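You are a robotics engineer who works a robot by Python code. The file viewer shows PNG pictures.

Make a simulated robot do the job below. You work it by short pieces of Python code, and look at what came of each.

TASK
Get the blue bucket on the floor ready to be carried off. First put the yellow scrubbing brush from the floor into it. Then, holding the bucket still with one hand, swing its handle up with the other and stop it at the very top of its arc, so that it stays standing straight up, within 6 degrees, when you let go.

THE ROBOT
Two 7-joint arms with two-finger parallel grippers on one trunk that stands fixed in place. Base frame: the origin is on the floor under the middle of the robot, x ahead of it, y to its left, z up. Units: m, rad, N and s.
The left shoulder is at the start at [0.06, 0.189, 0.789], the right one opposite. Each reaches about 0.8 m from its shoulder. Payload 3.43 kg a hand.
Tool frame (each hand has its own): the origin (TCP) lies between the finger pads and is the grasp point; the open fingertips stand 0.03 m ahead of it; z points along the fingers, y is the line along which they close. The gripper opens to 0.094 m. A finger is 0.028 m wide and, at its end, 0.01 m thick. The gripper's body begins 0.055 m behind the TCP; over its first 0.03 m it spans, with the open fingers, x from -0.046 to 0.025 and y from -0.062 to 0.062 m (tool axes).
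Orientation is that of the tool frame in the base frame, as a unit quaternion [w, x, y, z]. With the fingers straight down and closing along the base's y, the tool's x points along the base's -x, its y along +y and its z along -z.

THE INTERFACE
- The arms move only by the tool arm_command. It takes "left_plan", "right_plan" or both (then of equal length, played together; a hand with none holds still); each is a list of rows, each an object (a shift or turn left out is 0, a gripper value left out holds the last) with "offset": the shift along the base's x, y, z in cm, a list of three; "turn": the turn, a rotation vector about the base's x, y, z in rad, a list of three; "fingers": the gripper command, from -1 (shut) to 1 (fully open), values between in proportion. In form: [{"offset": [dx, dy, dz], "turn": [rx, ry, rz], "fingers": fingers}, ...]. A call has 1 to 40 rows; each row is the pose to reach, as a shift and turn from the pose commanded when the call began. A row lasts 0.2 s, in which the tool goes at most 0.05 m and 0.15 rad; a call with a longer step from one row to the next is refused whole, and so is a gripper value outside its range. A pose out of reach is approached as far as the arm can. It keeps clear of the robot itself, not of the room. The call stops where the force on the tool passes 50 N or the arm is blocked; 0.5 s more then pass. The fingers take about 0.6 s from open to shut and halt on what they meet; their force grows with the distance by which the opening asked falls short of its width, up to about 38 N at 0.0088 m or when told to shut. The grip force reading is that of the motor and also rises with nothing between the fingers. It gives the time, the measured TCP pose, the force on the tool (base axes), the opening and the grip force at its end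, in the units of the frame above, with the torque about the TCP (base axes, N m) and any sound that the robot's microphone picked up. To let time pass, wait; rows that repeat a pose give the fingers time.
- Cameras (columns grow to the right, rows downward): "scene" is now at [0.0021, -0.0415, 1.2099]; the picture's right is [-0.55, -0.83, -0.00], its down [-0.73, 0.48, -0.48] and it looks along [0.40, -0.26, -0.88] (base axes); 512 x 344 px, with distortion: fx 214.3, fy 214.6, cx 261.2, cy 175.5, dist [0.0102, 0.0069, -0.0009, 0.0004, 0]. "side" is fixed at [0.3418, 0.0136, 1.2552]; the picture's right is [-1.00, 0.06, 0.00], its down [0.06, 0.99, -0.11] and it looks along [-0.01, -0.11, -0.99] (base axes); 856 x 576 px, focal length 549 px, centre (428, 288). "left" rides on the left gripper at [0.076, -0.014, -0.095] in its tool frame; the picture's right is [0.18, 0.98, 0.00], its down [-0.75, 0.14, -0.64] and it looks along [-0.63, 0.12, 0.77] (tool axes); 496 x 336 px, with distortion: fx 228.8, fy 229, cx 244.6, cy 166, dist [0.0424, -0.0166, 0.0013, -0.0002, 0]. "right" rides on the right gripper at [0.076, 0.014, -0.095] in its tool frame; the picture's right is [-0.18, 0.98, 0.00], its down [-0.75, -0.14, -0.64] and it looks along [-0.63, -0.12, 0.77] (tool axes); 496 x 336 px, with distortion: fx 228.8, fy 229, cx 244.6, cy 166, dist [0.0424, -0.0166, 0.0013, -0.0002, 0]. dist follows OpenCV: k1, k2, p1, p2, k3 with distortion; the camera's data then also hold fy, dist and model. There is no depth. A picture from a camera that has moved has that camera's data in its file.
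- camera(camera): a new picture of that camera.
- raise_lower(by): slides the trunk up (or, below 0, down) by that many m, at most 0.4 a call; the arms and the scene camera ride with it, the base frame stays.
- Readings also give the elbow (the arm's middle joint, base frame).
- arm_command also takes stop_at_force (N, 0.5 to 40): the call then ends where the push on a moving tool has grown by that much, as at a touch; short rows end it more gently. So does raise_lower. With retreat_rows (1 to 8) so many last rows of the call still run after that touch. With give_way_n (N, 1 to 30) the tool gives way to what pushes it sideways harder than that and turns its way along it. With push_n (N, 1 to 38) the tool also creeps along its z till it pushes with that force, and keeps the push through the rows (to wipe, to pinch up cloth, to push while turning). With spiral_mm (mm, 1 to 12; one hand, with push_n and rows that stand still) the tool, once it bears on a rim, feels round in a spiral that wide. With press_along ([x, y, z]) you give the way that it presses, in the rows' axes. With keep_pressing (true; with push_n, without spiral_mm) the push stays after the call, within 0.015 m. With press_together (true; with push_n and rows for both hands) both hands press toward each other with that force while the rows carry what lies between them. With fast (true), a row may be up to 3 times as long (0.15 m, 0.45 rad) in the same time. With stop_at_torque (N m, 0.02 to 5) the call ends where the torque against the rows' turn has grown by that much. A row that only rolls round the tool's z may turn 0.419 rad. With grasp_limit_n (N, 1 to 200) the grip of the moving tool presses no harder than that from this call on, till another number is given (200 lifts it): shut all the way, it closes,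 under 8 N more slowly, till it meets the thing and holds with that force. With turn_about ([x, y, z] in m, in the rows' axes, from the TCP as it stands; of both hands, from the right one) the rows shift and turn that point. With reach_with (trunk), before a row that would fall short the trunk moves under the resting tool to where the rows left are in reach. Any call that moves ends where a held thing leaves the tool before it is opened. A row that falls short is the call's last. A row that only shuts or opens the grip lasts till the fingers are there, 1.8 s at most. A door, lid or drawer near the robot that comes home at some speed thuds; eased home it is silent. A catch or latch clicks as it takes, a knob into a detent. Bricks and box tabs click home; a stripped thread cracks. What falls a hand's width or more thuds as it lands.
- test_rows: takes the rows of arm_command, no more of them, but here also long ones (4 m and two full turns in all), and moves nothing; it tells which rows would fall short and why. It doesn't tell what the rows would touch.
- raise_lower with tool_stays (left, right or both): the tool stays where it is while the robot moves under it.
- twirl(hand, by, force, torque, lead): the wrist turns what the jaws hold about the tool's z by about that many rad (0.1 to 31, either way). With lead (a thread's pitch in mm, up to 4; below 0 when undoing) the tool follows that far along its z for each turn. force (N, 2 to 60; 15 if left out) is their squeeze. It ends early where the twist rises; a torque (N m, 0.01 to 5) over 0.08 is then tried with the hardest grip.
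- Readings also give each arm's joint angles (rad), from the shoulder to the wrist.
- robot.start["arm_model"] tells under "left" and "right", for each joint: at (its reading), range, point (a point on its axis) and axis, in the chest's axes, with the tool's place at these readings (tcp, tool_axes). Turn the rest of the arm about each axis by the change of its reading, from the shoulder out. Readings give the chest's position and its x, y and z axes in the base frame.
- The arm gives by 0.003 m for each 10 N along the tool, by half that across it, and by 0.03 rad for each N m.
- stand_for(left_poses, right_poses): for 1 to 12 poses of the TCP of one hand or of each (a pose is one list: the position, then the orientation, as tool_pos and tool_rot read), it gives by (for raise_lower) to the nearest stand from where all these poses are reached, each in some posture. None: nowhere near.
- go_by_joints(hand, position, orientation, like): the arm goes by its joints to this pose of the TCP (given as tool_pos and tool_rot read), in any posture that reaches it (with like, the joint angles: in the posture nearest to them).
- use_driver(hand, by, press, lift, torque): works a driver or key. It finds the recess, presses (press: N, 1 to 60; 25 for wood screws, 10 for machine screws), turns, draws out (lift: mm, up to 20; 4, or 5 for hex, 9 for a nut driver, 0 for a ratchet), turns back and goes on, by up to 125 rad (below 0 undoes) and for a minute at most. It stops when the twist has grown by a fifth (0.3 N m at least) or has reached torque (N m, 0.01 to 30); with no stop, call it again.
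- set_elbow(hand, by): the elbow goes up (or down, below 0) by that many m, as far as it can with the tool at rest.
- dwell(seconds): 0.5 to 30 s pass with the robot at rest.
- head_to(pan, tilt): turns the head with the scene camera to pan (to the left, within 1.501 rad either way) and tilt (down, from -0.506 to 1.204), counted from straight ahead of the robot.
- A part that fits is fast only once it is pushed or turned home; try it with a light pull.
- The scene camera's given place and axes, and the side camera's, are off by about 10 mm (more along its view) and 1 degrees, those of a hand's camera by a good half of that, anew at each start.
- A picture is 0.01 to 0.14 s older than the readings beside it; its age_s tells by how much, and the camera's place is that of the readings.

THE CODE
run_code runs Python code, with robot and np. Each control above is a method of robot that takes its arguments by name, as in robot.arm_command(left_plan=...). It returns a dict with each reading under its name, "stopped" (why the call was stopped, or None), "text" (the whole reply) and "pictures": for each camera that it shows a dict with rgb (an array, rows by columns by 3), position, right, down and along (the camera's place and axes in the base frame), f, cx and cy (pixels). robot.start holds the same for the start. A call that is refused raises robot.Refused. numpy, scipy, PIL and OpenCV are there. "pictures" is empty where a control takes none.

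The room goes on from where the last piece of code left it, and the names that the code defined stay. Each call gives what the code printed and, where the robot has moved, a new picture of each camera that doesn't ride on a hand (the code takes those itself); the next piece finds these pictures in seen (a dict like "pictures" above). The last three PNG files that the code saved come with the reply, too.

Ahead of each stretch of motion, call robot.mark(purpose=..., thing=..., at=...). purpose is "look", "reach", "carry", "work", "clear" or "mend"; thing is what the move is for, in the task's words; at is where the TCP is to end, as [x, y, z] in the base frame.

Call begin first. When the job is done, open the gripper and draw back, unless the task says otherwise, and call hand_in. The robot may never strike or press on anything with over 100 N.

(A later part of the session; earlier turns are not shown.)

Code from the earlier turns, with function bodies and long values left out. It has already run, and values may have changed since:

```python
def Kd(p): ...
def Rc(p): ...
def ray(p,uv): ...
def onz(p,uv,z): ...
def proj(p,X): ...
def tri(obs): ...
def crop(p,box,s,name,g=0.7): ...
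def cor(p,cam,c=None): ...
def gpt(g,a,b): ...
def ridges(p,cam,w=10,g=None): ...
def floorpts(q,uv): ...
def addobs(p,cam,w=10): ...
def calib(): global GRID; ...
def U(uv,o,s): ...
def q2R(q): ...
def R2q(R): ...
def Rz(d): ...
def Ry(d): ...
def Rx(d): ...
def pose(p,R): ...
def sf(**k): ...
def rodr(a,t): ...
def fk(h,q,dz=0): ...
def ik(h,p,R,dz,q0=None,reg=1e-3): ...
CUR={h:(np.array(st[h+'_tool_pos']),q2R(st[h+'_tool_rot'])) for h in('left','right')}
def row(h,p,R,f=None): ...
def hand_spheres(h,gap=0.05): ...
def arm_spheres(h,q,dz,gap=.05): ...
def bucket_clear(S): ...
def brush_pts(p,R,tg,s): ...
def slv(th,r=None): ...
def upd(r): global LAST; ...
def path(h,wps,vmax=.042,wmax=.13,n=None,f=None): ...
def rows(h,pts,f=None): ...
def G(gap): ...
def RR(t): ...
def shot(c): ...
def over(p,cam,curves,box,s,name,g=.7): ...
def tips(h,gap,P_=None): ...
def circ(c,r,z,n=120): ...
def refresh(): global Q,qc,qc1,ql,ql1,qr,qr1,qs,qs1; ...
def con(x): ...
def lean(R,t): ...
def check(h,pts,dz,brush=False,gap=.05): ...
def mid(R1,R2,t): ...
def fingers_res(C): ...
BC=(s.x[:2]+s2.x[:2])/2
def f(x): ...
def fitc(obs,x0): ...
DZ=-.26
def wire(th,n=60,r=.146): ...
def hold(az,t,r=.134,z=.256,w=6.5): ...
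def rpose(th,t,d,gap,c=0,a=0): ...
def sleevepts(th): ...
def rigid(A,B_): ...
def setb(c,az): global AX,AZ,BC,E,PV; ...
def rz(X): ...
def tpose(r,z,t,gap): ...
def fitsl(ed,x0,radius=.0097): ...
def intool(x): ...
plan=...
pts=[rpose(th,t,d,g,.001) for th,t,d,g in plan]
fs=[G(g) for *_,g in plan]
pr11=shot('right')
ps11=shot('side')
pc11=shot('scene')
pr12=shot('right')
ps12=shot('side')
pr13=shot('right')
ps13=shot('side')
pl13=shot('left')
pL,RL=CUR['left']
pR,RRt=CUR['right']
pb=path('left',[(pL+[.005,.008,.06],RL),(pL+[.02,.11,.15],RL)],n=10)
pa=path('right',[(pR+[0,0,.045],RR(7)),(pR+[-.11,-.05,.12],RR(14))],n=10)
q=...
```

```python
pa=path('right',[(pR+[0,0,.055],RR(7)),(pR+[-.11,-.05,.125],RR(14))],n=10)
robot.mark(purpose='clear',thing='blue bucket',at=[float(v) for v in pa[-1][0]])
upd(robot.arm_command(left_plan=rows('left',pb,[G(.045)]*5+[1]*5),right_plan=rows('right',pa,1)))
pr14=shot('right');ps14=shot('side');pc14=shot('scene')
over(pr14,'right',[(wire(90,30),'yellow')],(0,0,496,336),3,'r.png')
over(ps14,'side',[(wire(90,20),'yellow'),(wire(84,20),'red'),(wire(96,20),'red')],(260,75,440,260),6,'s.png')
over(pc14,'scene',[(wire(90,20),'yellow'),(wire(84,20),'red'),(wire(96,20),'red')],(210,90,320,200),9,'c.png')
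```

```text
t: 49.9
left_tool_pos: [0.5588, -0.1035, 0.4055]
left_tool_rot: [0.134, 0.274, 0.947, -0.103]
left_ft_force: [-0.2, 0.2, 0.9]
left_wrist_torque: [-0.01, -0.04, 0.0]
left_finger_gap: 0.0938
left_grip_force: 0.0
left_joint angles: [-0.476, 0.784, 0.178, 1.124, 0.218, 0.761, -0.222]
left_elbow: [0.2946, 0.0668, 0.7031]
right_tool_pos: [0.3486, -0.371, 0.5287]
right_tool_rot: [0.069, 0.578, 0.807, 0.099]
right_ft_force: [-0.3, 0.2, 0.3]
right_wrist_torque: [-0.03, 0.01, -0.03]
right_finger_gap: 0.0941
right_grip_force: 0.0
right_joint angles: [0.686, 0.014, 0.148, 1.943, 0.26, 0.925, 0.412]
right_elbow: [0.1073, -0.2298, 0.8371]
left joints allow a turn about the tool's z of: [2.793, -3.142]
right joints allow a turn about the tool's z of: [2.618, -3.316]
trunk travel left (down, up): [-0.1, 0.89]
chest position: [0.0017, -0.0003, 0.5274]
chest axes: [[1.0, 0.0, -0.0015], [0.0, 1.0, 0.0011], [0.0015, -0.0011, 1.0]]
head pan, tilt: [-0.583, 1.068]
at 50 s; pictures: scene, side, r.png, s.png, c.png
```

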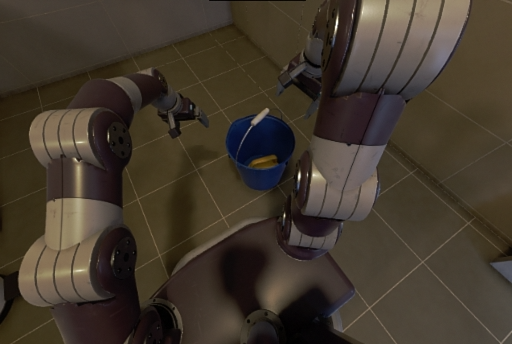

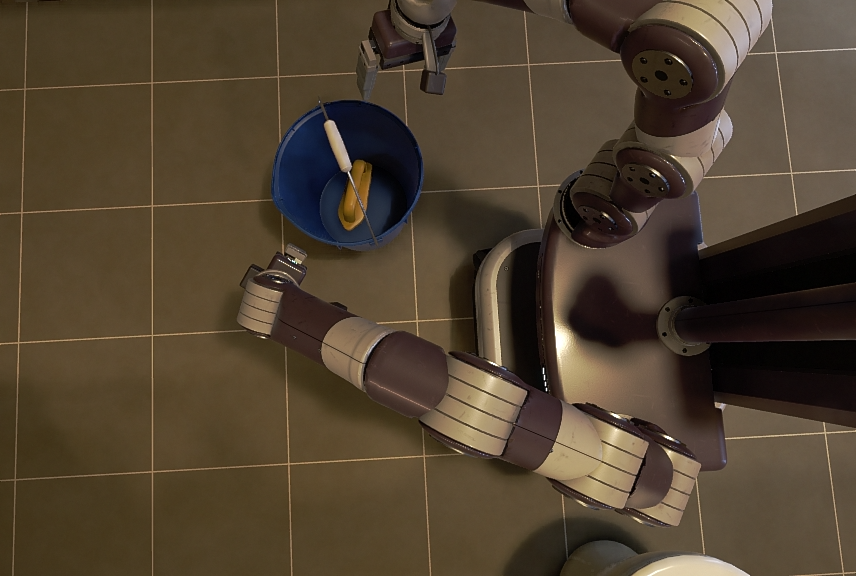

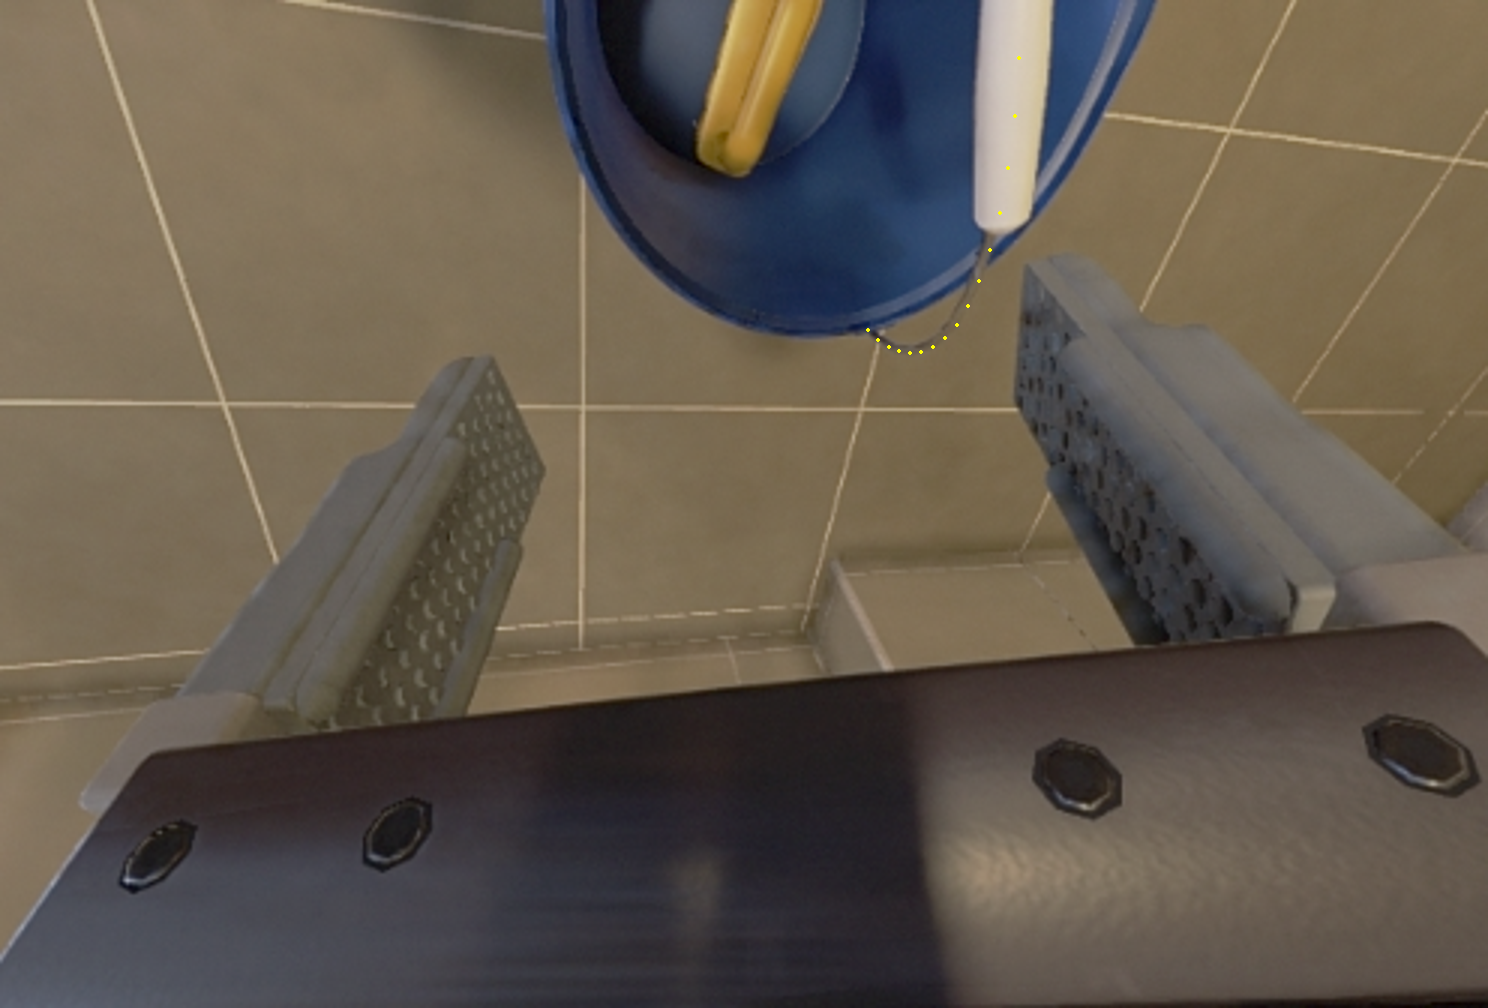

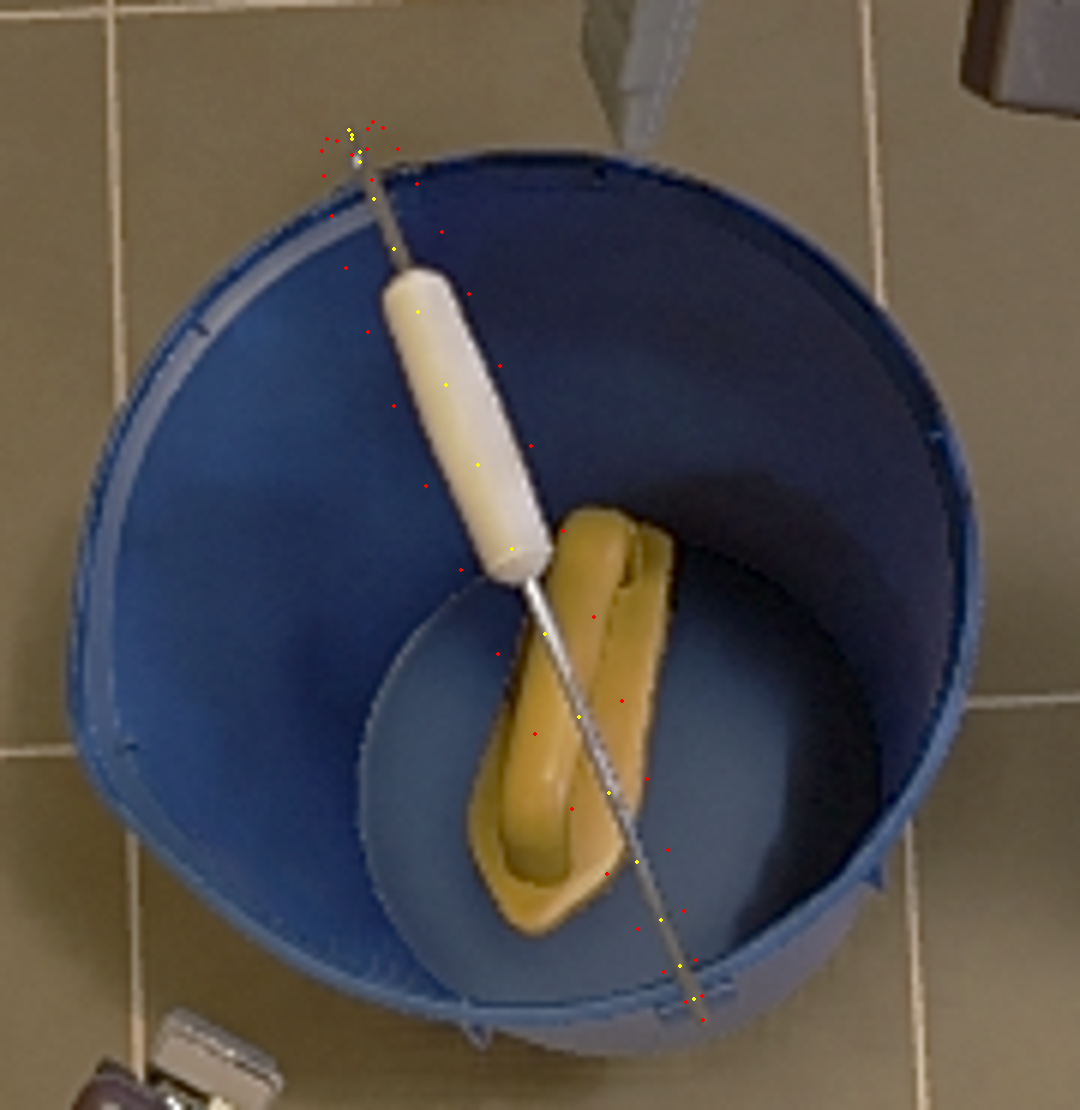

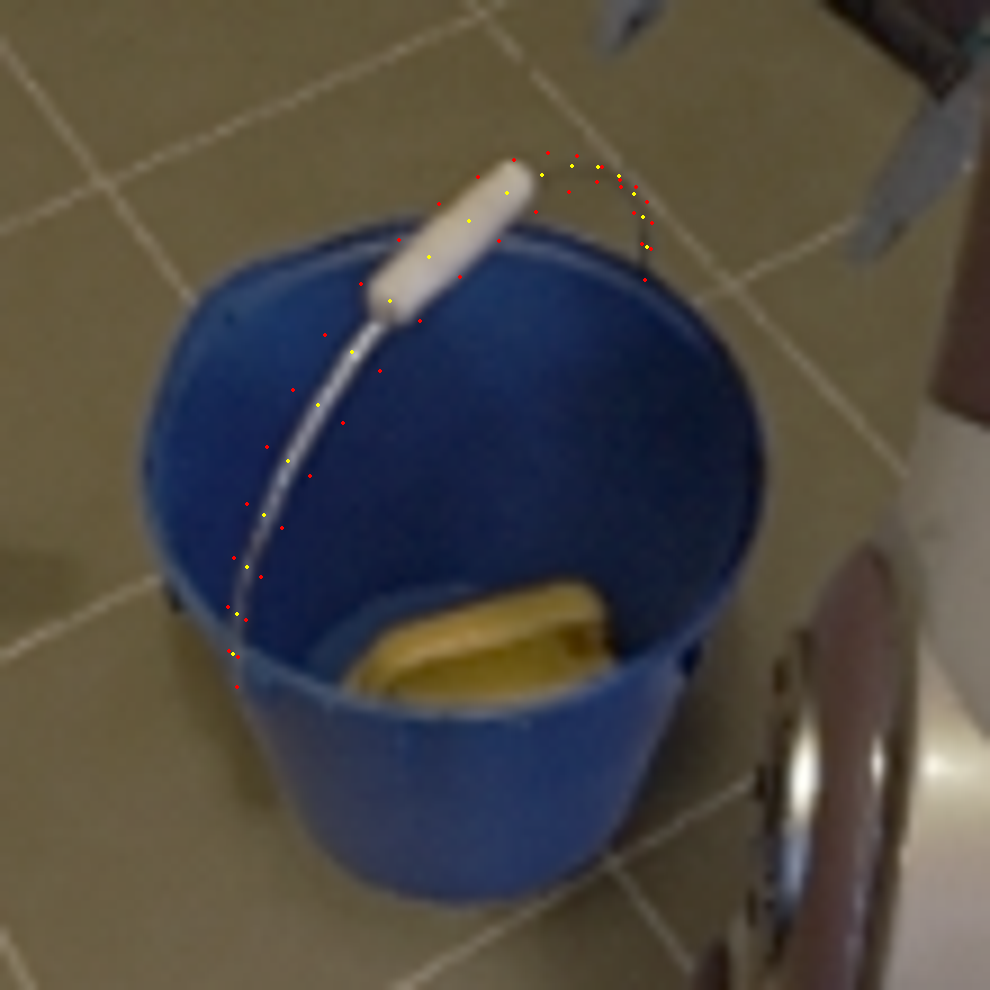

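Request:
hand_in()

```text
Handed in.
```

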